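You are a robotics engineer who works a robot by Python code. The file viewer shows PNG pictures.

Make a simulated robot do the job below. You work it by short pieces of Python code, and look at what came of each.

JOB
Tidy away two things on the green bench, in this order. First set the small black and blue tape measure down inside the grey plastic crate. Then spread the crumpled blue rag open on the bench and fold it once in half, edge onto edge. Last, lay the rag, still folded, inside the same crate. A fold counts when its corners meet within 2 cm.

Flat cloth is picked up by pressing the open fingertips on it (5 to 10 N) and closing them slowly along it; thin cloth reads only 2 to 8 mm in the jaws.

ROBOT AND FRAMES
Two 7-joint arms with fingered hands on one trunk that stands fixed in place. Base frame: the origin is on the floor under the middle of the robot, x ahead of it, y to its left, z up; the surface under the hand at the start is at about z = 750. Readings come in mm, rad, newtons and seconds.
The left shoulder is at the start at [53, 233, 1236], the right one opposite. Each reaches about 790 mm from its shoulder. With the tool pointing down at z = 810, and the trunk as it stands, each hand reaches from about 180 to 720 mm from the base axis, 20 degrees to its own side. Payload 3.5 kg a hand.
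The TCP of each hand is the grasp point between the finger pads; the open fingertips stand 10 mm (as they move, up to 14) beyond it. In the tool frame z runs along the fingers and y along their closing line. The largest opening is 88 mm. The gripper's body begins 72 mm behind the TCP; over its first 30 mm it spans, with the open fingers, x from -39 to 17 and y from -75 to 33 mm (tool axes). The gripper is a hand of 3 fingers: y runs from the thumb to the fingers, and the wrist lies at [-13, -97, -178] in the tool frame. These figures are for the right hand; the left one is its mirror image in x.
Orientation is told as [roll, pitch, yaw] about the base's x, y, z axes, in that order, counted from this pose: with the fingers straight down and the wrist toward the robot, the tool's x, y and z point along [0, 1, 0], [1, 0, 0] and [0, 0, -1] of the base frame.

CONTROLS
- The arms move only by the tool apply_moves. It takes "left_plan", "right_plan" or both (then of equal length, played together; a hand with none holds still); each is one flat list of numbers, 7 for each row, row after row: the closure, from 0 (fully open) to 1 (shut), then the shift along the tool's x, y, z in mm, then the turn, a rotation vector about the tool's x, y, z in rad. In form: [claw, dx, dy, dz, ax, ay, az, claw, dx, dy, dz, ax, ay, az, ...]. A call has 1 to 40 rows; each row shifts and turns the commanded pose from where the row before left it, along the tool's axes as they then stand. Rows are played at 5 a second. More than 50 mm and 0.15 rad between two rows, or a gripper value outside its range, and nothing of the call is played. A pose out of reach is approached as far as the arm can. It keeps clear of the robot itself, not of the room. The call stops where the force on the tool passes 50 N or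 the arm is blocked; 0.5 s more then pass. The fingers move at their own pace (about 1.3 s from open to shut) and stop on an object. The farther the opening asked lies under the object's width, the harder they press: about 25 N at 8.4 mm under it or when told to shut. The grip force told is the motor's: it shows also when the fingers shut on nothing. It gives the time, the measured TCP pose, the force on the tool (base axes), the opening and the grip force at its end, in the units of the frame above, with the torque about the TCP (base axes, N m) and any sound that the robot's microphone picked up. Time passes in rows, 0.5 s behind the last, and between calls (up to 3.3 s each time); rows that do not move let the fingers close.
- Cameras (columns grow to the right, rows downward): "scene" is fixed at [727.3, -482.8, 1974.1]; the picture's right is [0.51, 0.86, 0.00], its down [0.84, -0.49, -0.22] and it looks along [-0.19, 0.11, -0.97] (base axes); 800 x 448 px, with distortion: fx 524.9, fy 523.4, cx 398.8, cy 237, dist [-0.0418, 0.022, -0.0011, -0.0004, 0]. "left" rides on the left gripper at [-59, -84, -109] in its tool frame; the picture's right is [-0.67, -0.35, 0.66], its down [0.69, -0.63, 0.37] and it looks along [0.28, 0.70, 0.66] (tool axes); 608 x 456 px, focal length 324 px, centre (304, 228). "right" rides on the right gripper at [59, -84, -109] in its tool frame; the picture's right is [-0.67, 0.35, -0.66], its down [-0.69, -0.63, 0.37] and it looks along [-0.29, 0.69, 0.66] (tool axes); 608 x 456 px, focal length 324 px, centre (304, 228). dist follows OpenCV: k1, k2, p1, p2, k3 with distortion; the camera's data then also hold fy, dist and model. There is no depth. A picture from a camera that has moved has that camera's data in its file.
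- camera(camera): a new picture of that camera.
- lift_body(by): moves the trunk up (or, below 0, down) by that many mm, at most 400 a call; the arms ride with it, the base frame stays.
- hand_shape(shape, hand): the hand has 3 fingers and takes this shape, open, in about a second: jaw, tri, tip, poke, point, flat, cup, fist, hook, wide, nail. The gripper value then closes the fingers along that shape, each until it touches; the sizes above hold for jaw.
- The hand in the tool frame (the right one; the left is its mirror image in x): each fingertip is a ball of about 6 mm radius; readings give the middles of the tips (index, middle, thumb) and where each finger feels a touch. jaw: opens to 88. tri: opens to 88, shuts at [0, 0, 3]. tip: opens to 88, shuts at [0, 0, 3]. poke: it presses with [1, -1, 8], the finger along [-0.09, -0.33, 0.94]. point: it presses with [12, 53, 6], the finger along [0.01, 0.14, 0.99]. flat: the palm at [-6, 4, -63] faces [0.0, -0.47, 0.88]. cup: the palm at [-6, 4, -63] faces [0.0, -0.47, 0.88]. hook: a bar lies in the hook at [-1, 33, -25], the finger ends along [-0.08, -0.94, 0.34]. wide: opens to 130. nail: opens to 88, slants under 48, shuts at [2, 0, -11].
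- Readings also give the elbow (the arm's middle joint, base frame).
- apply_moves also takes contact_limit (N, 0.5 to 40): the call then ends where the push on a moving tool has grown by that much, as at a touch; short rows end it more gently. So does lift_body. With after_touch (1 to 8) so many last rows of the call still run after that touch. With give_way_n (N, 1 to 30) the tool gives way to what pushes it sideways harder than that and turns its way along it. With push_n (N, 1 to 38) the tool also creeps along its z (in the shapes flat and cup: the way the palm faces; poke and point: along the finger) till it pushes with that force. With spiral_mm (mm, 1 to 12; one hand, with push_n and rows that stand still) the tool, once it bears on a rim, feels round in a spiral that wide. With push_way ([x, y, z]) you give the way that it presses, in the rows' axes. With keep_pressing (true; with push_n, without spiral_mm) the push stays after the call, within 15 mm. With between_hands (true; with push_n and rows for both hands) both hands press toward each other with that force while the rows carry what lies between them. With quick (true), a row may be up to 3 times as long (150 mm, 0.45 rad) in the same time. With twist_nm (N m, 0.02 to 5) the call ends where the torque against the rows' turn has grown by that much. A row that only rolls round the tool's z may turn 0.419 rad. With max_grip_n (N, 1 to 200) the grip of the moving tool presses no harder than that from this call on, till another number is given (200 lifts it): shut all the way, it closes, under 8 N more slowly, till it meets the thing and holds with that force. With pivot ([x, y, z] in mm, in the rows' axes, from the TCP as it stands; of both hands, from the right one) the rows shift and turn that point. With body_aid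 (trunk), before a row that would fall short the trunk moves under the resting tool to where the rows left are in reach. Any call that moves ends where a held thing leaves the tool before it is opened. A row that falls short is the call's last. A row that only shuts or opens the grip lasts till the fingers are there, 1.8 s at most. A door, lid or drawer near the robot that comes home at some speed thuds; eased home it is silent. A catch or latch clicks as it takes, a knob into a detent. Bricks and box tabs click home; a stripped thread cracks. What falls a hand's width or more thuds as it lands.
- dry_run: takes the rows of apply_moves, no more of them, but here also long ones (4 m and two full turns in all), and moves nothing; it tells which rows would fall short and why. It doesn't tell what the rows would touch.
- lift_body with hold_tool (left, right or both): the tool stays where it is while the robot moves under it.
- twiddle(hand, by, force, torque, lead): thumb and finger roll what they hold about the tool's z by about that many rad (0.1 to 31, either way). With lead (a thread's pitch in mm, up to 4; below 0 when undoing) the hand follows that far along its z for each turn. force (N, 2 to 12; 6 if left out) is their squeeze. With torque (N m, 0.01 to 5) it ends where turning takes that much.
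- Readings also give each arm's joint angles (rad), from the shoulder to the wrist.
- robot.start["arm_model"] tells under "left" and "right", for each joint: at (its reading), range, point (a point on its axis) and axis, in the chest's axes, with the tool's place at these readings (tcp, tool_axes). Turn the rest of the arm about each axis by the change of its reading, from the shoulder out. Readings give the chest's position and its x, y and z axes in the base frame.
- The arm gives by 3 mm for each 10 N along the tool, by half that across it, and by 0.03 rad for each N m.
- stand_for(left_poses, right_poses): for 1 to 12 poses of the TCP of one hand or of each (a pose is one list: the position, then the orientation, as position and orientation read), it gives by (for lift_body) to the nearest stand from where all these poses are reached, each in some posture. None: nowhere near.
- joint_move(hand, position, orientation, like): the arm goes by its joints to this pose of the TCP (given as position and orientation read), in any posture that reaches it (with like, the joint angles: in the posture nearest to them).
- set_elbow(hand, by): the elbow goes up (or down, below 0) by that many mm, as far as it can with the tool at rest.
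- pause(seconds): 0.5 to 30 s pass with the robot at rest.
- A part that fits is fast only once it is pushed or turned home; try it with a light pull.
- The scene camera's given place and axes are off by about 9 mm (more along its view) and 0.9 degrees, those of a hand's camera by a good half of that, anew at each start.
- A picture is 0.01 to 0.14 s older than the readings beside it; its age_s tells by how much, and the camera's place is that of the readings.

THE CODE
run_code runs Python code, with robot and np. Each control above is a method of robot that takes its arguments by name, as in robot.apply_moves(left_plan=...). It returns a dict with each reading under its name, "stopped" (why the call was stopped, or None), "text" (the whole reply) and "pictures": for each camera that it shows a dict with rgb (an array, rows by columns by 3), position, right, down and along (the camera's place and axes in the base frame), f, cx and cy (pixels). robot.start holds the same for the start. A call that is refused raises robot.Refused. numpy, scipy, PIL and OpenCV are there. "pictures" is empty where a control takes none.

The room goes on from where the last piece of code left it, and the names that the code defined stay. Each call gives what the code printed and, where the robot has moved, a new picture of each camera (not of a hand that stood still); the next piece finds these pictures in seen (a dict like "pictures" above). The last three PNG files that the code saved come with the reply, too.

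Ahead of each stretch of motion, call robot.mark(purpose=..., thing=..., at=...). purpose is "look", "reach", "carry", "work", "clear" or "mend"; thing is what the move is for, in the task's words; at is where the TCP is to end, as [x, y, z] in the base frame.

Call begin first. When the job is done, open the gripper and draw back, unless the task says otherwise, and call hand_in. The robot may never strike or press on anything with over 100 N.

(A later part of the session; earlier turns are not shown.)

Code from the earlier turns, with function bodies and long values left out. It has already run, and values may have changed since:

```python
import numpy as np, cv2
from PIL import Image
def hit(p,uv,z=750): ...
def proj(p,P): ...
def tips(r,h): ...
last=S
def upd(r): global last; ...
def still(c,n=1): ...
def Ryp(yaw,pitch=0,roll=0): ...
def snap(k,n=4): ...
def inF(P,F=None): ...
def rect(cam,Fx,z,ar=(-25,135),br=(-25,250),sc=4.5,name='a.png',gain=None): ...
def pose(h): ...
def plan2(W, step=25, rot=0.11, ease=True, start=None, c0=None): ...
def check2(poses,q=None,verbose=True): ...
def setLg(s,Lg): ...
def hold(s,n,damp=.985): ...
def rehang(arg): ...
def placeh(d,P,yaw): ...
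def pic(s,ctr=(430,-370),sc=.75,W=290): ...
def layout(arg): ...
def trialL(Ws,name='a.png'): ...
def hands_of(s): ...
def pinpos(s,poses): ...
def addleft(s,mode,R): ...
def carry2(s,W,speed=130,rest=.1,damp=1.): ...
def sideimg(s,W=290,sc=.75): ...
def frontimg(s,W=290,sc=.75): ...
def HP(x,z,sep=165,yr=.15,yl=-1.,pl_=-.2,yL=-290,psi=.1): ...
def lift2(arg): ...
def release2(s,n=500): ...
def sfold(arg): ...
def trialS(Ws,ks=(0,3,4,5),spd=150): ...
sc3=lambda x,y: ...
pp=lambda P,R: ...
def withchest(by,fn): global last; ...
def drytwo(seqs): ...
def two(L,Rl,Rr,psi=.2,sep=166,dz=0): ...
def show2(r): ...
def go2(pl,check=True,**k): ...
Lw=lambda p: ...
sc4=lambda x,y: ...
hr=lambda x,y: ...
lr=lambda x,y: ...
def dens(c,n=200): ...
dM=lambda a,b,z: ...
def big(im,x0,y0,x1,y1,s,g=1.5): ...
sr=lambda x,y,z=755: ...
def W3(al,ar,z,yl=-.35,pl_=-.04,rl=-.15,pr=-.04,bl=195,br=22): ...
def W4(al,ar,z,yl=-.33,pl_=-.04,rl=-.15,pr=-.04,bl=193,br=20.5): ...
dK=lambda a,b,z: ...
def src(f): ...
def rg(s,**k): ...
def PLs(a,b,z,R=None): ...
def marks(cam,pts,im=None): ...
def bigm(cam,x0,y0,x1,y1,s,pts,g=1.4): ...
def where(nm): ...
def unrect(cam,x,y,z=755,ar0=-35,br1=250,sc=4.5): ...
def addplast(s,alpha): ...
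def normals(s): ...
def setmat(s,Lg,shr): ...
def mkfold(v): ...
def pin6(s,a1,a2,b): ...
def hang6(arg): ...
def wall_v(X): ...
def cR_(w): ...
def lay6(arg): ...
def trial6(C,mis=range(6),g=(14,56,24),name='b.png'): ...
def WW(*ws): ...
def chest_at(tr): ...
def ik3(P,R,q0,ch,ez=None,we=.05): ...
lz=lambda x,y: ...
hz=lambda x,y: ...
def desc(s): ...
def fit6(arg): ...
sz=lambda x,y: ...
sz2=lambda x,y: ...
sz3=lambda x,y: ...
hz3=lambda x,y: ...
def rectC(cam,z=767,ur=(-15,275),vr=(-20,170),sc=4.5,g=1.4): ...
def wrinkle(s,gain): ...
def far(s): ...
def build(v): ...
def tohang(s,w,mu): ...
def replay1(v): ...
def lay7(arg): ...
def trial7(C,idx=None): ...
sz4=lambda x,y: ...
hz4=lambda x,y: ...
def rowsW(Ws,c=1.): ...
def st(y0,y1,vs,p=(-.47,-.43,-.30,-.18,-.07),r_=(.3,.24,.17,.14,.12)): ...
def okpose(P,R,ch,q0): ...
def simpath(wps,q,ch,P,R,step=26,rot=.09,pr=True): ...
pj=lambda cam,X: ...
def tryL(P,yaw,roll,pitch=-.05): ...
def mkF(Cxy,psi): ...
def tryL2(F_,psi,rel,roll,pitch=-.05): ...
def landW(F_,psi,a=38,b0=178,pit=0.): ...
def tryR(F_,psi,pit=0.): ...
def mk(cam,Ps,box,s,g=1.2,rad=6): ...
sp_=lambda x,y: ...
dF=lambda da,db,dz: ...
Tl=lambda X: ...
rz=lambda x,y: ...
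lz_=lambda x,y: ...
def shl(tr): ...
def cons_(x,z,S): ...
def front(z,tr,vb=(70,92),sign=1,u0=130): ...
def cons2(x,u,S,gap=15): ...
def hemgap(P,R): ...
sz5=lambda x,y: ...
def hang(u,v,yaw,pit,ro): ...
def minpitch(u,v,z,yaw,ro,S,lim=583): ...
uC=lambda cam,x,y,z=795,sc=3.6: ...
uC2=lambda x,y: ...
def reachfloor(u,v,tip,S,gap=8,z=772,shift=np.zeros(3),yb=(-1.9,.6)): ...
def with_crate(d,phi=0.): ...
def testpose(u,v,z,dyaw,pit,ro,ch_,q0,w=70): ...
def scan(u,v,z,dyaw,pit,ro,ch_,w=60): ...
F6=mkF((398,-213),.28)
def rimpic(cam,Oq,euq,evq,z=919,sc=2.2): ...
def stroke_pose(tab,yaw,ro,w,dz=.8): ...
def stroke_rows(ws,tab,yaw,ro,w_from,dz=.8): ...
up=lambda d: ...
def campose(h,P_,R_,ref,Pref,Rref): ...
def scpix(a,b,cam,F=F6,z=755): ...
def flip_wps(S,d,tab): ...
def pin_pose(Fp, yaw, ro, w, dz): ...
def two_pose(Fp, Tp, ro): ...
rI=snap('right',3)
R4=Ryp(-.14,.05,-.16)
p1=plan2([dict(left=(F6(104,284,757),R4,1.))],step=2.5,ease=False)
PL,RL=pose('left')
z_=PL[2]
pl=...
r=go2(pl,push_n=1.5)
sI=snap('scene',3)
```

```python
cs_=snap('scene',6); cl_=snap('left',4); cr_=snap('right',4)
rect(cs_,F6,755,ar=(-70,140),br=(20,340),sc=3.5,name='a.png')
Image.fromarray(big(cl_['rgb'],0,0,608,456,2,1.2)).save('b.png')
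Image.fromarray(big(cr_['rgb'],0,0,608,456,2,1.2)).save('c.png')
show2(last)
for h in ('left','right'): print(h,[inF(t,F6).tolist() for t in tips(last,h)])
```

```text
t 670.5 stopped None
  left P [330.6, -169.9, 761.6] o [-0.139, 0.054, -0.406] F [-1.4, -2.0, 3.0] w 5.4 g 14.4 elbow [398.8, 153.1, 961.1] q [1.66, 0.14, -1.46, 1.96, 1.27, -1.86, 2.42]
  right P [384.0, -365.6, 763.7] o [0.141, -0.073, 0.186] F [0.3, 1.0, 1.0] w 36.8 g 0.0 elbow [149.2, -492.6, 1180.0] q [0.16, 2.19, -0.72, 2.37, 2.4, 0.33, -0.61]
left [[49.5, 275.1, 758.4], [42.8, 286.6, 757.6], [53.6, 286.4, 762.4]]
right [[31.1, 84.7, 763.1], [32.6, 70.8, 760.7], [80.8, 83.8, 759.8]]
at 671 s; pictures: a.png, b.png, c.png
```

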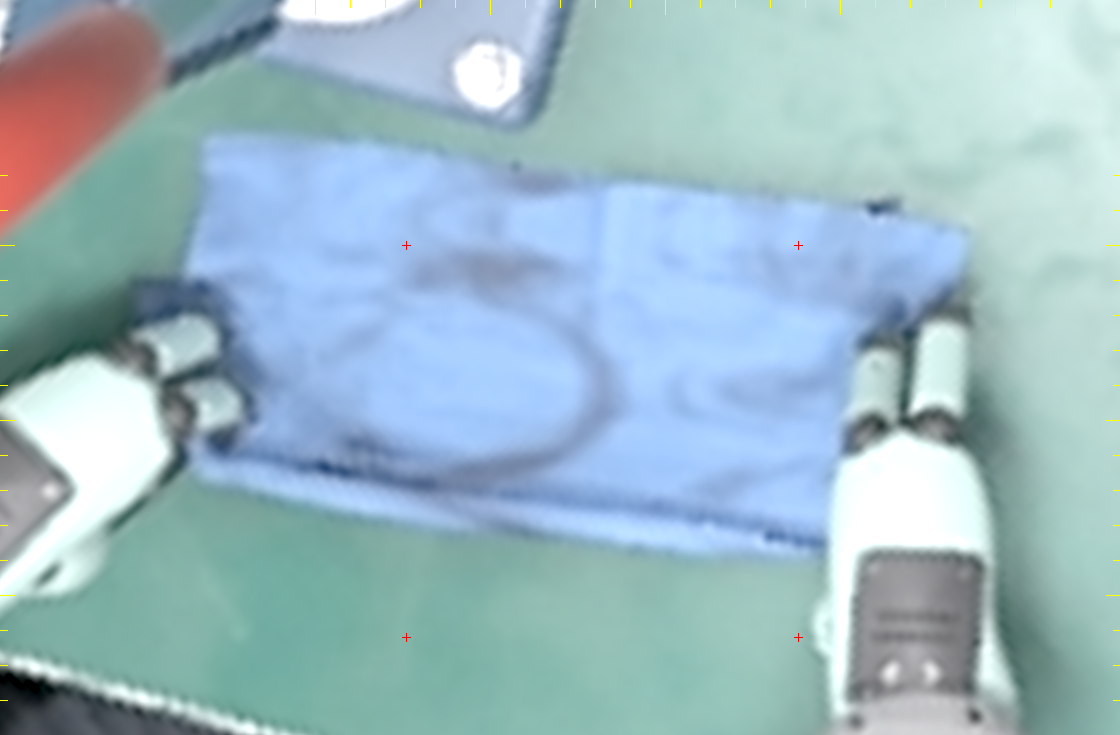

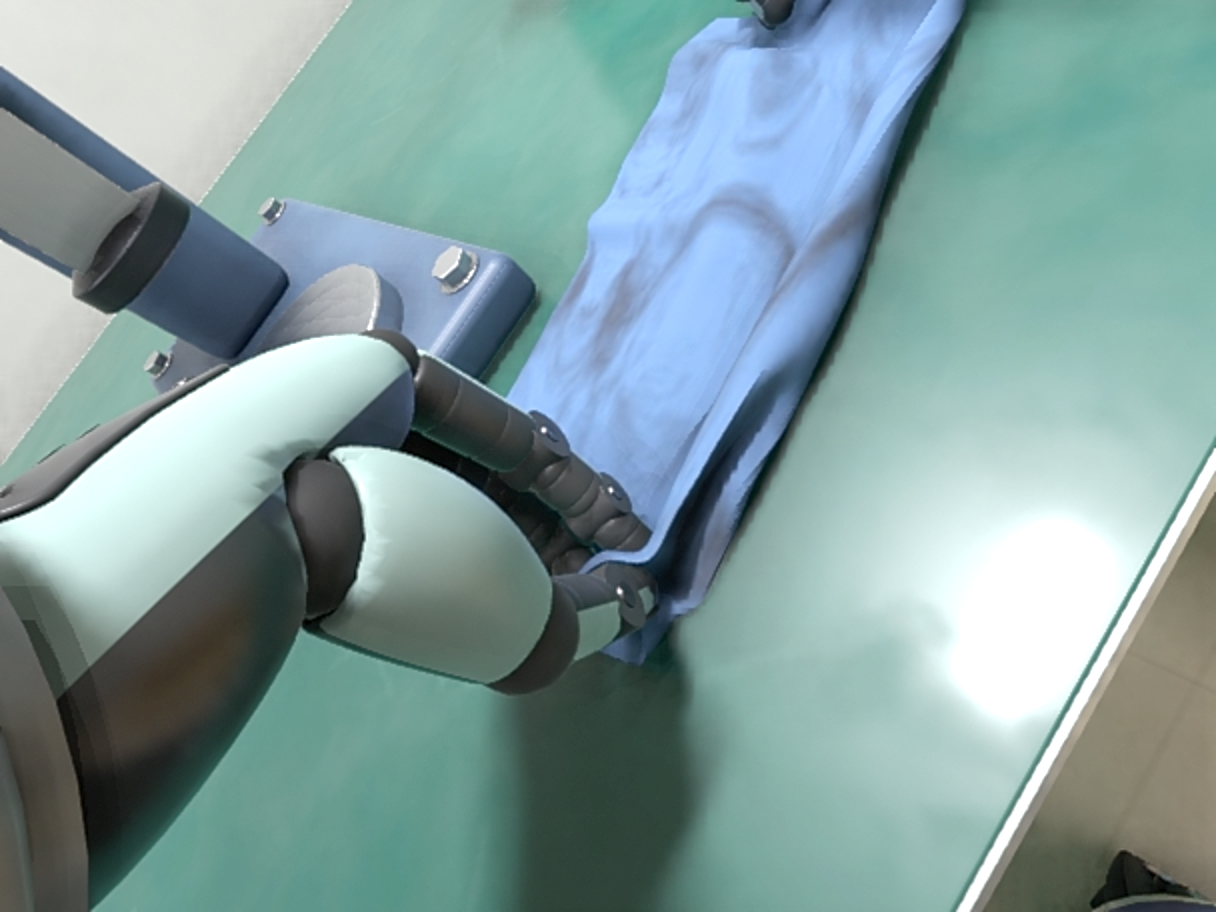

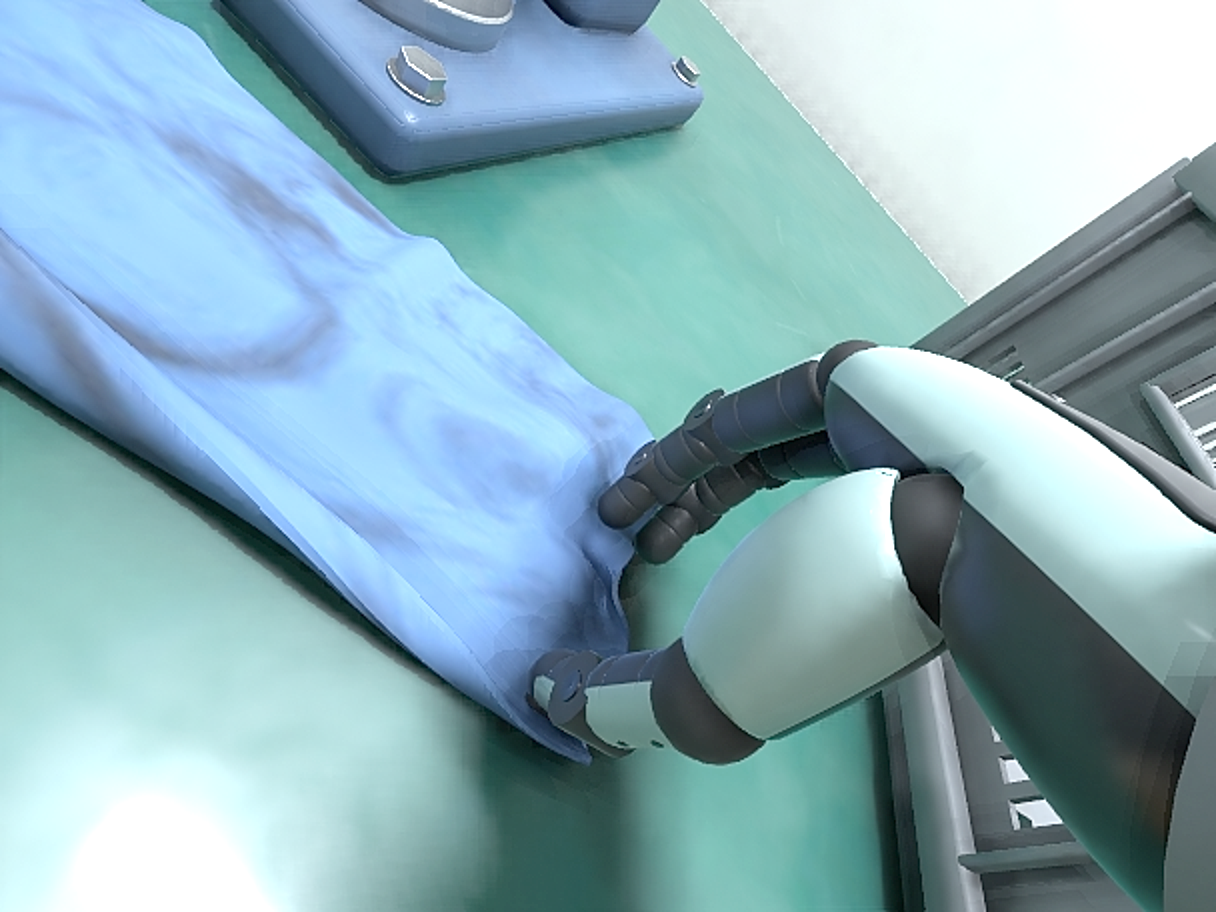

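```python
cL=1.0
print(last['text'][-900:])
W=[{'left':(F6(60,283,774),Ryp(-.32,.06,-.14),cL)},{'left':(F6(80,284,778),Ryp(-.2,.1,-.14),cL)}]
pl=plan2(W,step=8,rot=.05);check2(plan2.poses)
robot.mark(purpose='work',thing='blue rag',at=F6(80,284,778).round().tolist())
r=go2(pl)
cs_=snap('scene',6); cl_=snap('left',4); cr_=snap('right',4)
rect(cs_,F6,755,ar=(-70,140),br=(20,340),sc=3.5,name='a.png')
Image.fromarray(big(cl_['rgb'],0,0,608,456,2,1.2)).save('b.png')
Image.fromarray(big(cr_['rgb'],0,0,608,456,2,1.2)).save('c.png')
```

```text
, -2.0, 3.0]
left_moment: [-0.03, -0.02, 0.02]
left_width: 5.4
left_grasp_force: 14.4
left_shape: jaw
left_fingertips: [[-4.4, 8.4, 3.4], [8.8, 6.4, 2.5], [1.2, -2.1, -0.9]]
left_joint angles: [1.658, 0.138, -1.459, 1.957, 1.269, -1.864, 2.424]
left_elbow: [398.8, 153.1, 961.1]
right_position: [384.0, -365.6, 763.7]
right_orientation: [0.141, -0.073, 0.186]
right_ft_force: [0.3, 1.0, 1.0]
right_moment: [0.0, 0.01, 0.01]
right_width: 36.8
right_grasp_force: 0.0
right_shape: wide
right_fingertips: [[5.4, 24.0, 3.1], [-8.8, 23.6, 3.5], [-0.1, -25.5, 2.1]]
right_joint angles: [0.157, 2.189, -0.723, 2.372, 2.396, 0.33, -0.614]
right_elbow: [149.2, -492.6, 1180.0]
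left joints allow a turn about the tool's z of: [1.222, -0.349]
trunk travel left (down, up): [-124.0, 331.0]
chest position: [58.3, -2.1, 1037.8]
chest axes: [[0.9581, 0.0005, -0.2865], [0.0, 1.0, 0.0018], [0.2865, -0.0017, 0.9581]]
ik,Lpress,Robst,LR [(0, 61, 43, 116), (0, 65, 43, 112), (0, 69, 43, 108), (0, 74, 43, 104), (0, 82, 43, 101), (0, 86, 43, 99)] 
 elbows {'left': [391.0, 114.0, 985.0], 'right': [153.0, -496.0, 1179.0]} {'left': [1.75, 0.03, -1.45, 1.91, 1.49, -2.04, 2.78], 'right': [0.16, 2.19, -0.72, 2.37, 2.4, 0.33, -0.61]}
t 672.0 stopped None
  left P [305.5, -178.4, 778.3] o [-0.136, 0.095, -0.198] F [-0.8, -0.2, -0.2] w 5.3 g 14.6 elbow [389.9, 115.7, 983.5] q [1.76, 0.03, -1.45, 1.92, 1.51, -2.06, 2.8]
  right P [383.9, -365.8, 763.7] o [0.141, -0.073, 0.186] F [0.2, -0.1, -0.1] w 36.6 g 0.1 elbow [150.4, -495.4, 1180.1] q [0.16, 2.19, -0.72, 2.37, 2.4, 0.33, -0.61]
at 672 s; pictures: scene, left, a.png, b.png, c.png
```

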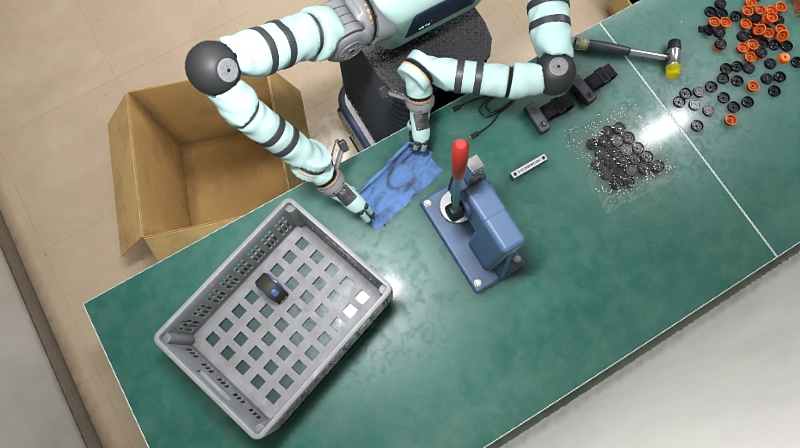

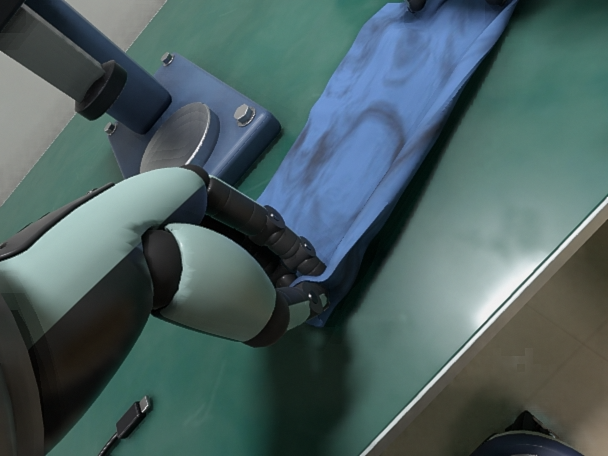

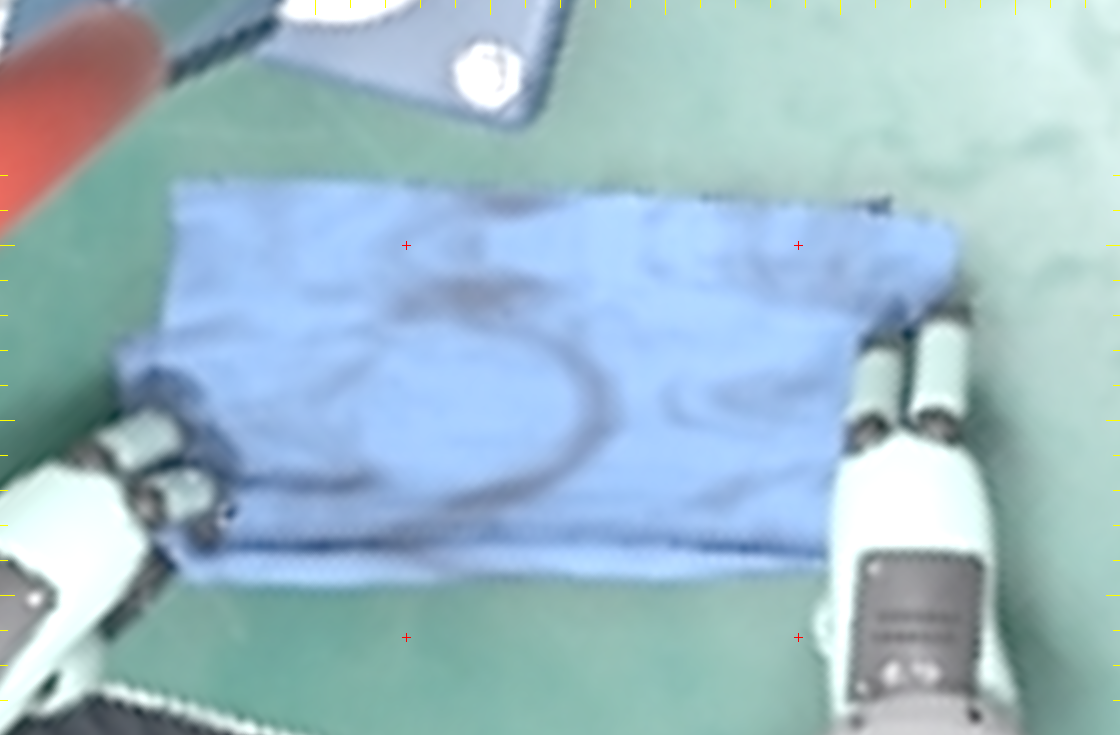

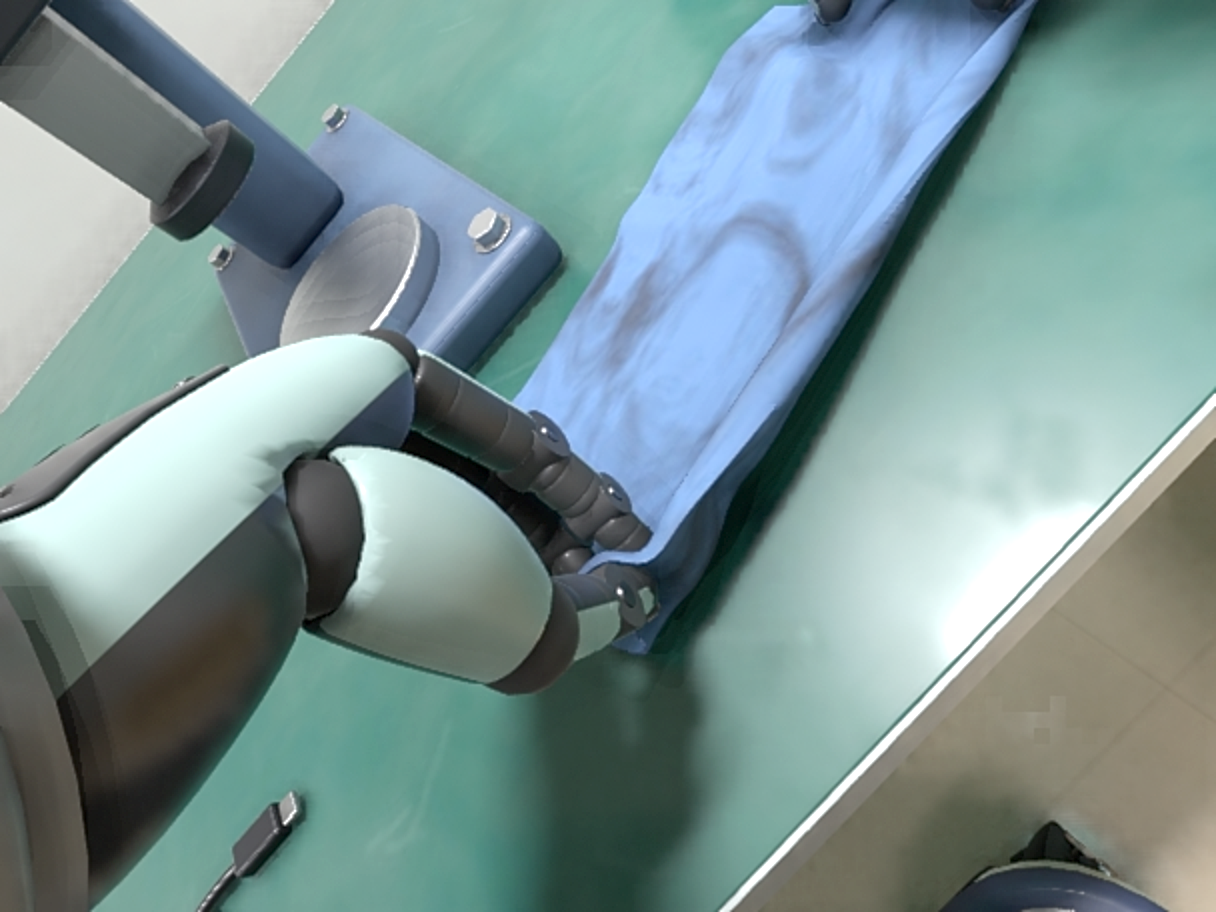

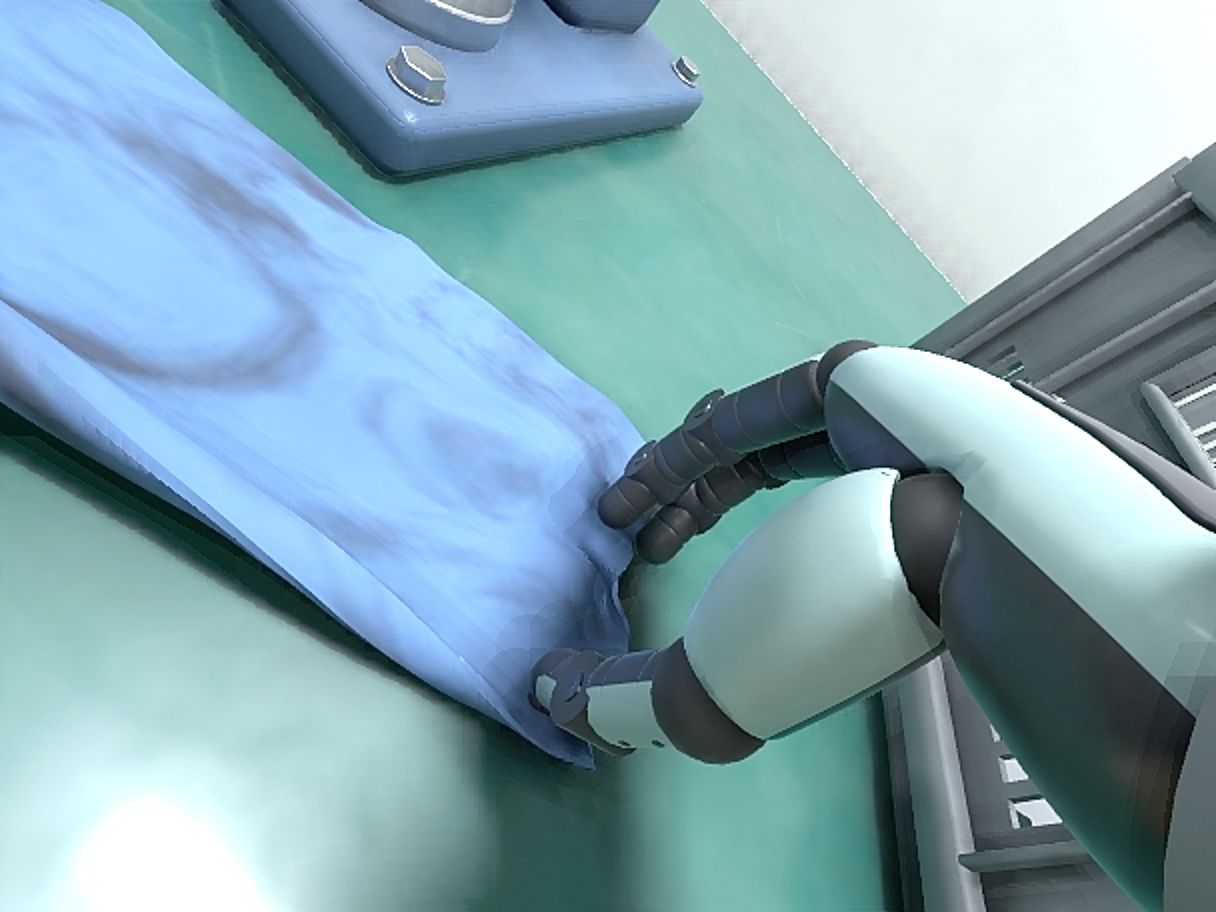

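```python
W=[{'left':(F6(93,284,774),Ryp(-.2,.13,-.14),cL)},{'left':(F6(102,284,765),Ryp(-.2,.16,-.14),cL)}]
pl=plan2(W,step=7,rot=.05);check2(plan2.poses)
robot.mark(purpose='work',thing='blue rag',at=F6(102,284,765).round().tolist())
r=go2(pl)
def look3(ar=(-70,160),br=(20,340),g=1.2):
    global cs_,cl_,cr_
    cs_=snap('scene',6); cl_=snap('left',4); cr_=snap('right',4)
    rect(cs_,F6,755,ar=ar,br=br,sc=3.5,name='a.png')
    Image.fromarray(big(cl_['rgb'],0,0,608,456,2,g)).save('b.png')
    Image.fromarray(big(cr_['rgb'],0,0,608,456,2,g)).save('c.png')
    for h in ('left','right'): print(h,[inF(t,F6).tolist() for t in tips(last,h)])
look3()
```

```text
ik,Lpress,Robst,LR [(0, 88, 43, 96), (0, 94, 43, 93), (0, 97, 43, 91), (0, 99, 43, 90), (0, 100, 43, 90)] 
 elbows {'left': [384.0, 104.0, 974.0], 'right': [153.0, -497.0, 1179.0]} {'left': [1.73, -0.02, -1.46, 1.89, 1.51, -2.03, 2.79], 'right': [0.16, 2.19, -0.72, 2.37, 2.4, 0.33, -0.61]}
t 673.5 stopped None
  left P [283.1, -183.5, 764.3] o [-0.144, 0.164, -0.199] F [0.8, -0.2, 0.4] w 5.3 g 13.7 elbow [385.8, 102.8, 973.8] q [1.74, -0.01, -1.46, 1.9, 1.52, -2.03, 2.8]
  right P [384.0, -365.7, 764.0] o [0.141, -0.073, 0.186] F [-0.1, 0.2, 2.2] w 35.1 g 0.0 elbow [150.4, -495.4, 1180.1] q [0.16, 2.19, -0.72, 2.37, 2.4, 0.33, -0.61]
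left [[97.5, 276.2, 760.2], [93.4, 288.9, 759.6], [103.4, 286.2, 765.4]]
right [[31.1, 84.6, 763.4], [32.7, 70.7, 761.0], [79.9, 83.7, 759.4]]
at 674 s; pictures: scene, left, a.png, b.png, c.png
```

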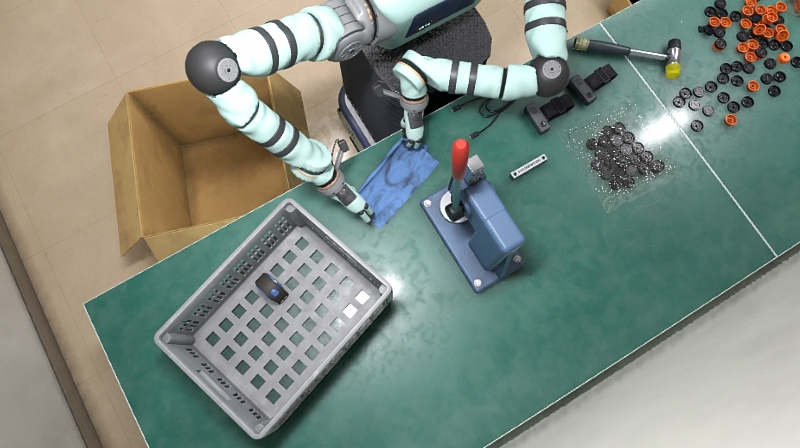

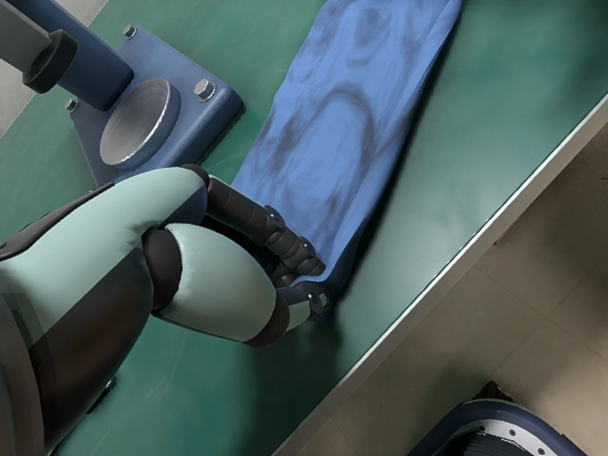

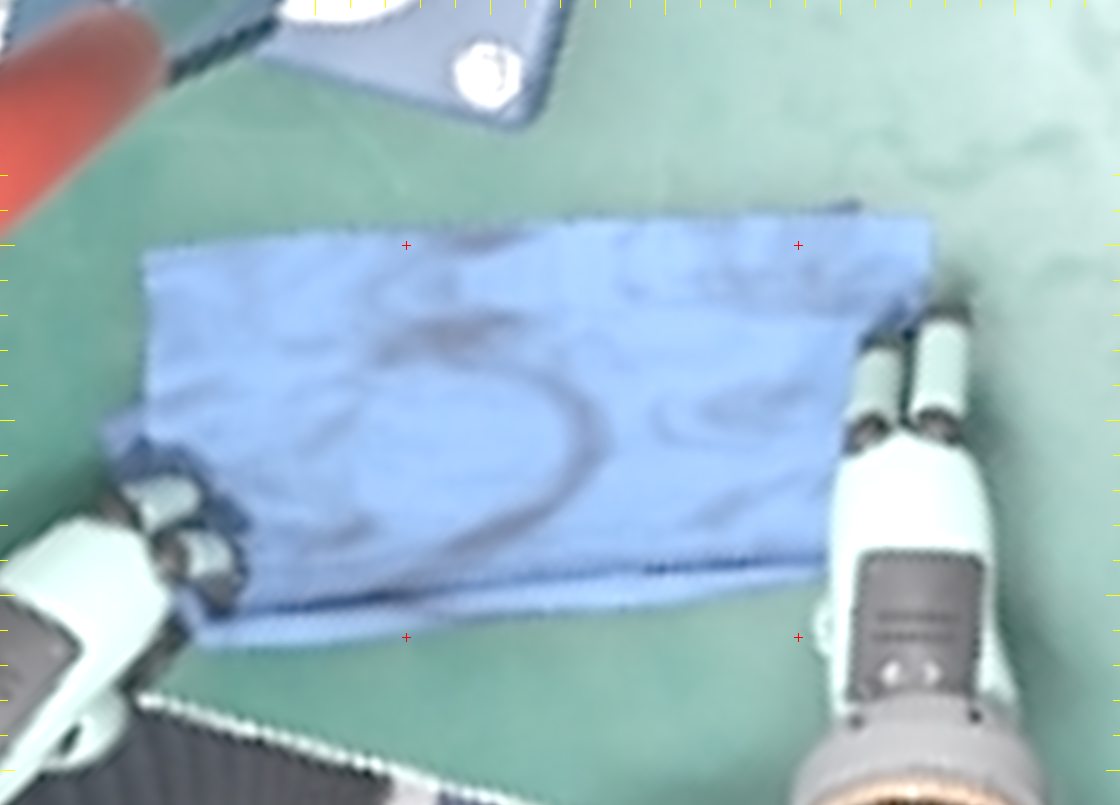

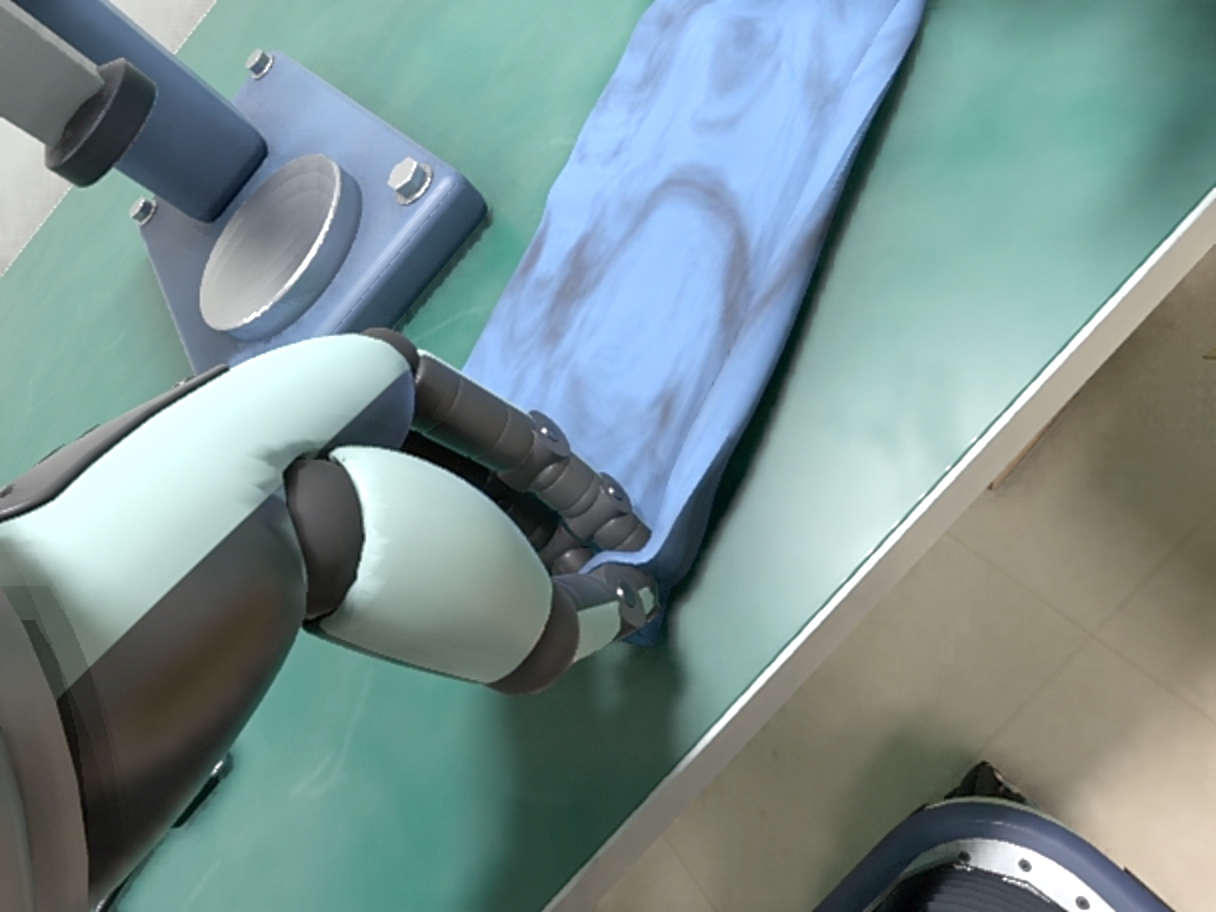

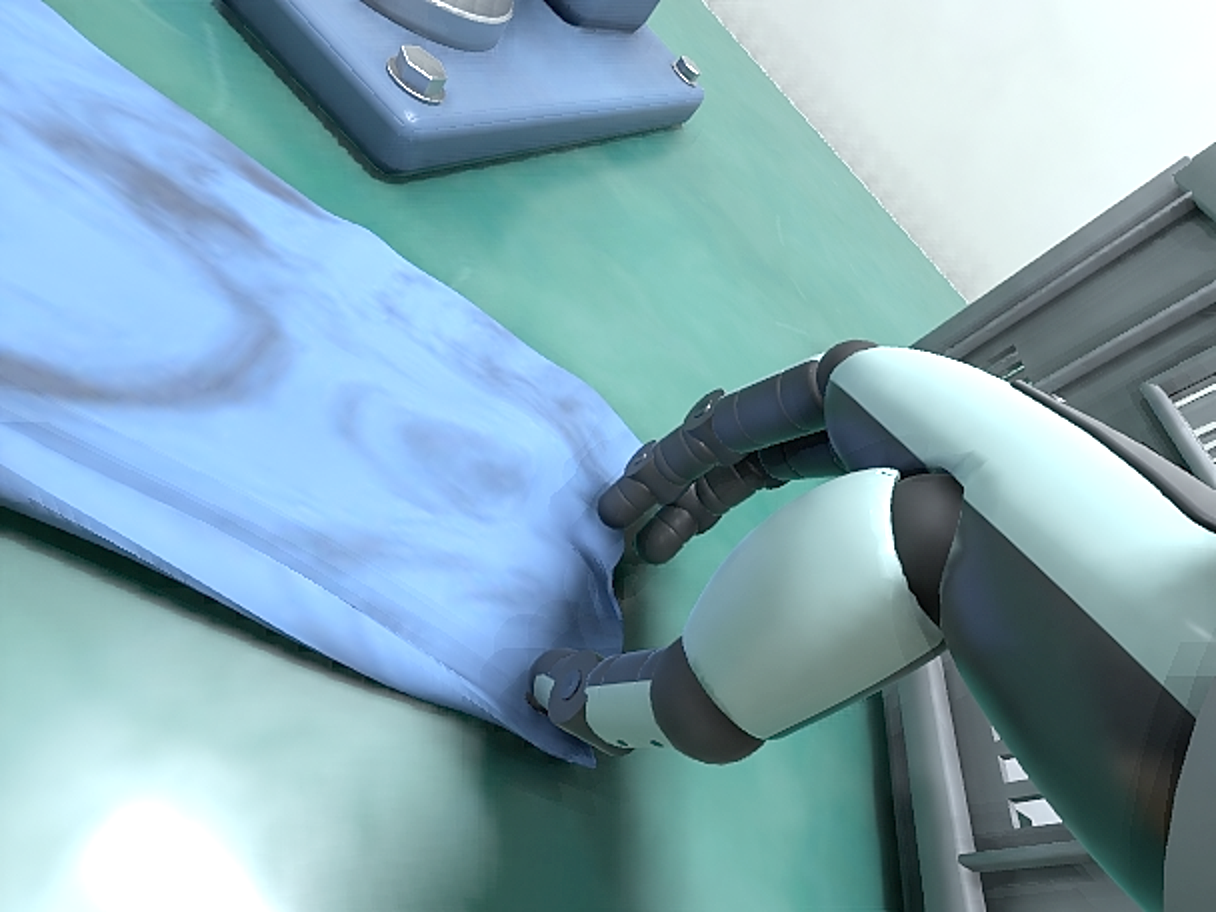

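```python
P0,R0_=pose('left')
yv=R0_[:,1]
c20=1-22/88
W=[{'left':(P0-yv*8+[0,0,0.5],R0_,c20)}]
pl=plan2(W,step=4,rot=.05,ease=False,c0={'left':.94})
rows1=pl['left_plan']+still(c20,1)
P1=P0-yv*8+[0,0,0.5]
W=[{'left':(P1+[0,0,22],R0_,c20)},{'left':(F6(45,295,805),Ryp(-.35,.05,-.14),1-45/88)}]
pl2=plan2(W,step=16,rot=.06,start={'left':(P1,R0_)},c0={'left':c20});check2(plan2.poses)
robot.mark(purpose='reach',thing='blue rag',at=F6(45,295,805).round().tolist())
r=go2({'left_plan':list(rows1)+pl2['left_plan']})
look3()
```

```text
ik,Lpress,Robst,LR [(0, 110, 43, 82), (0, 114, 43, 76), (0, 113, 43, 74), (0, 105, 43, 78), (0, 93, 43, 88), (0, 76, 43, 104), (0, 67, 43, 114)] 
 elbows {'left': [407.0, 158.0, 988.0], 'right': [153.0, -496.0, 1180.0]} {'left': [1.72, 0.18, -1.38, 2.02, 1.42, -1.97, 2.52], 'right': [0.16, 2.19, -0.72, 2.37, 2.4, 0.33, -0.61]}
t 676.5 stopped None
  left P [335.7, -156.2, 804.8] o [-0.137, 0.048, -0.35] F [0.2, -0.4, 0.6] w 43.2 g 0.0 elbow [405.6, 157.4, 983.2] q [1.71, 0.18, -1.37, 2.04, 1.43, -2.01, 2.54]
  right P [384.1, -365.6, 764.0] o [0.141, -0.073, 0.186] F [0.0, -0.3, 2.0] w 35.6 g 0.1 elbow [150.4, -495.4, 1180.1] q [0.15, 2.19, -0.72, 2.37, 2.4, 0.33, -0.62]
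left [[25.2, 275.4, 801.2], [16.6, 286.5, 799.0], [67.6, 312.3, 804.7]]
right [[31.0, 84.7, 763.4], [32.5, 70.8, 761.0], [79.7, 83.8, 759.4]]
at 676 s; pictures: scene, left, a.png, b.png, c.png
```

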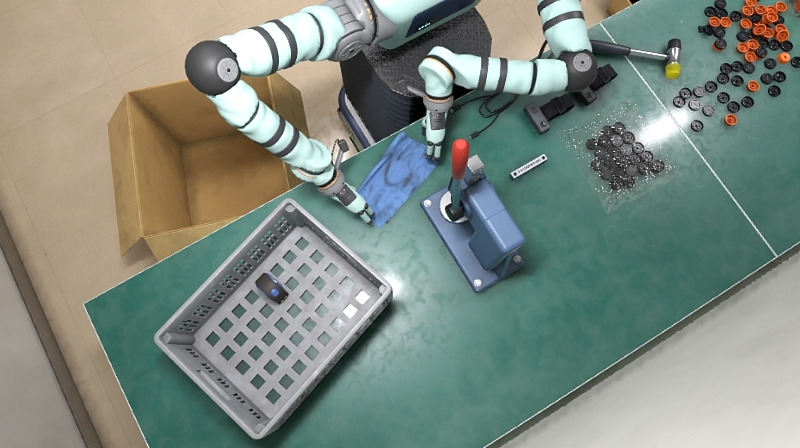

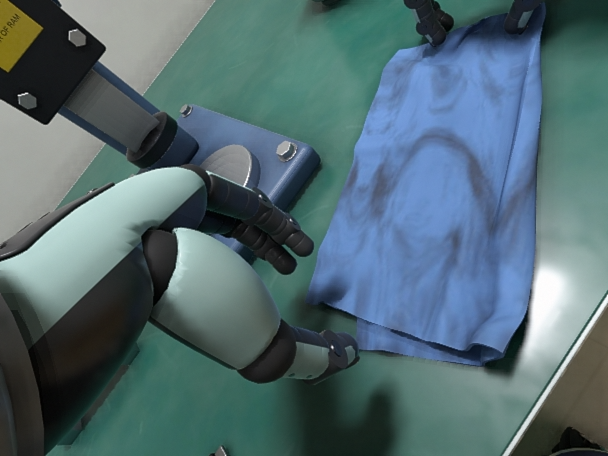

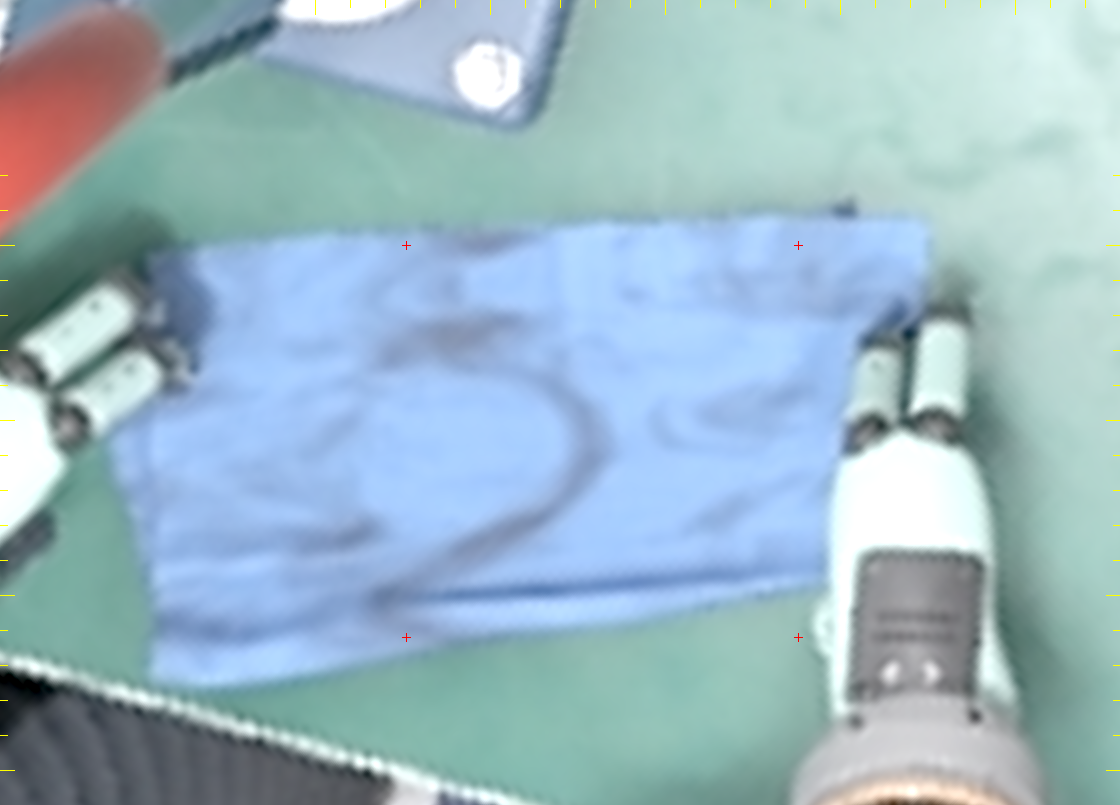

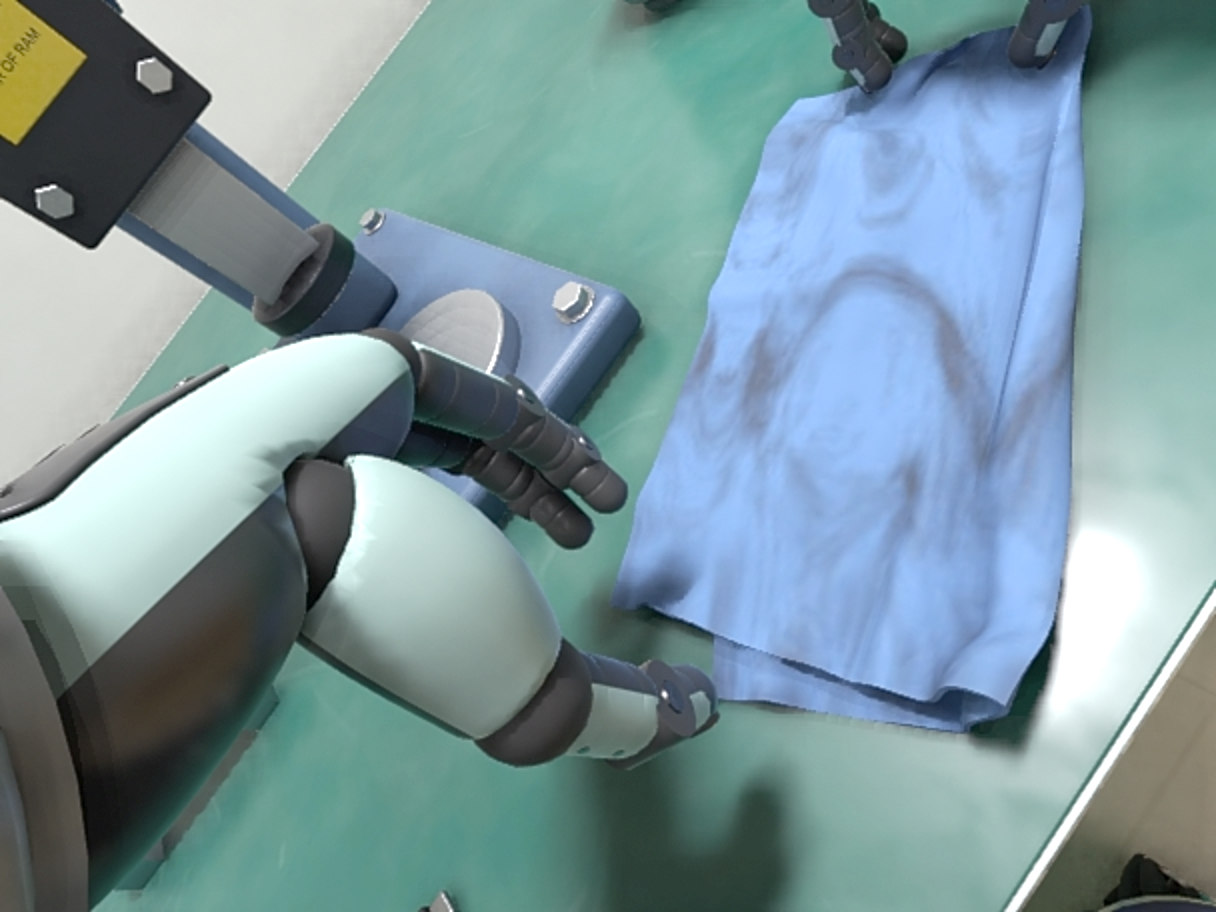

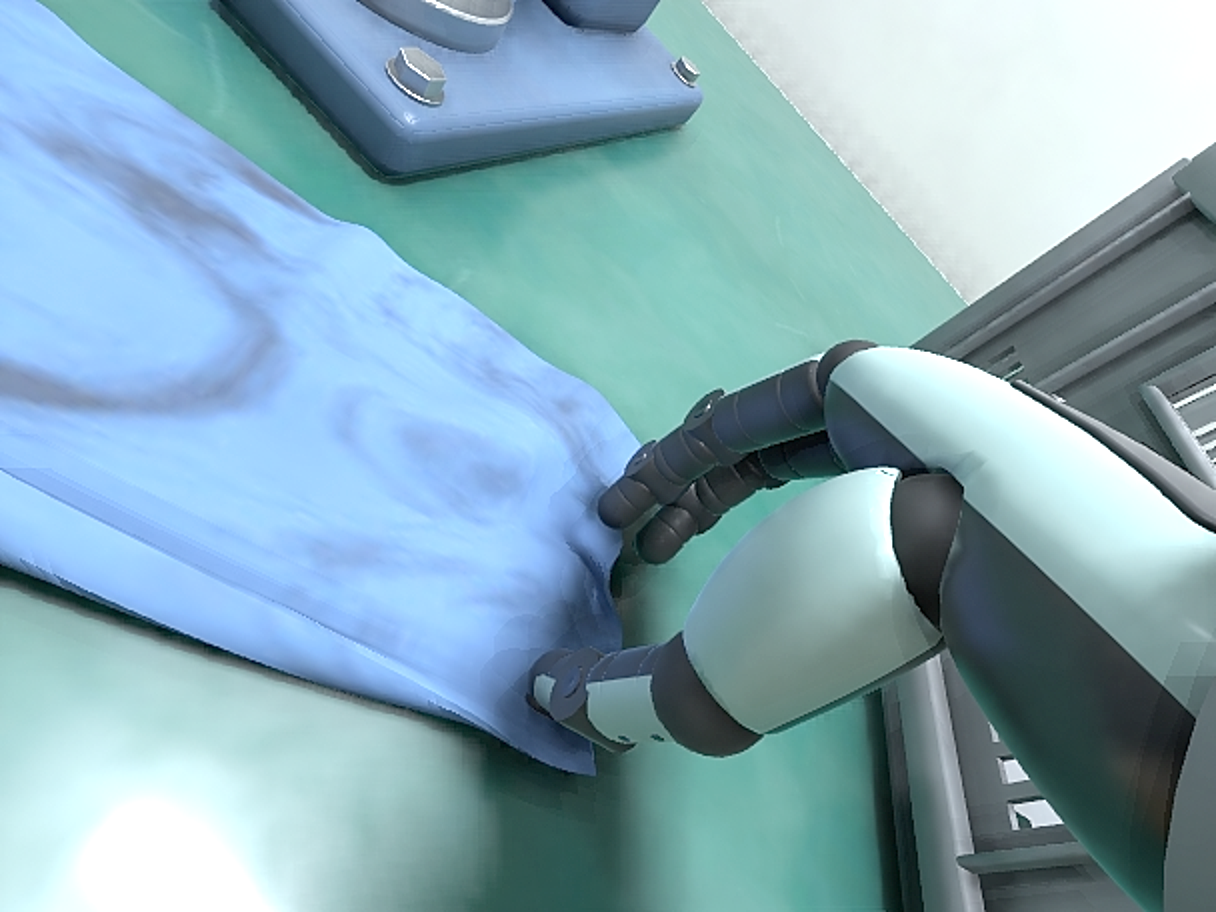

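```python
Image.fromarray(big(cl_['rgb'],280,270,560,400,4,1.3)).save('b.png')
rect(cl_,F6,753,ar=(-30,160),br=(200,340),sc=5,name='a.png')
for n,uv,z in (('A',(305.5,302),753),('B',(359,350),752),('Lfoot',(482,365),752),('Ledge/top',(356,316),752)):
    print(n,inF(hit(cl_,uv,z),F6))
```

```text
A [  6.1 299.1 753. ]
B [ 51.4 312.2 752. ]
Lfoot [108.7 295.7 752. ]
Ledge/top [ 42.6 295.7 752. ]
at 676 s; pictures: b.png, a.png
```

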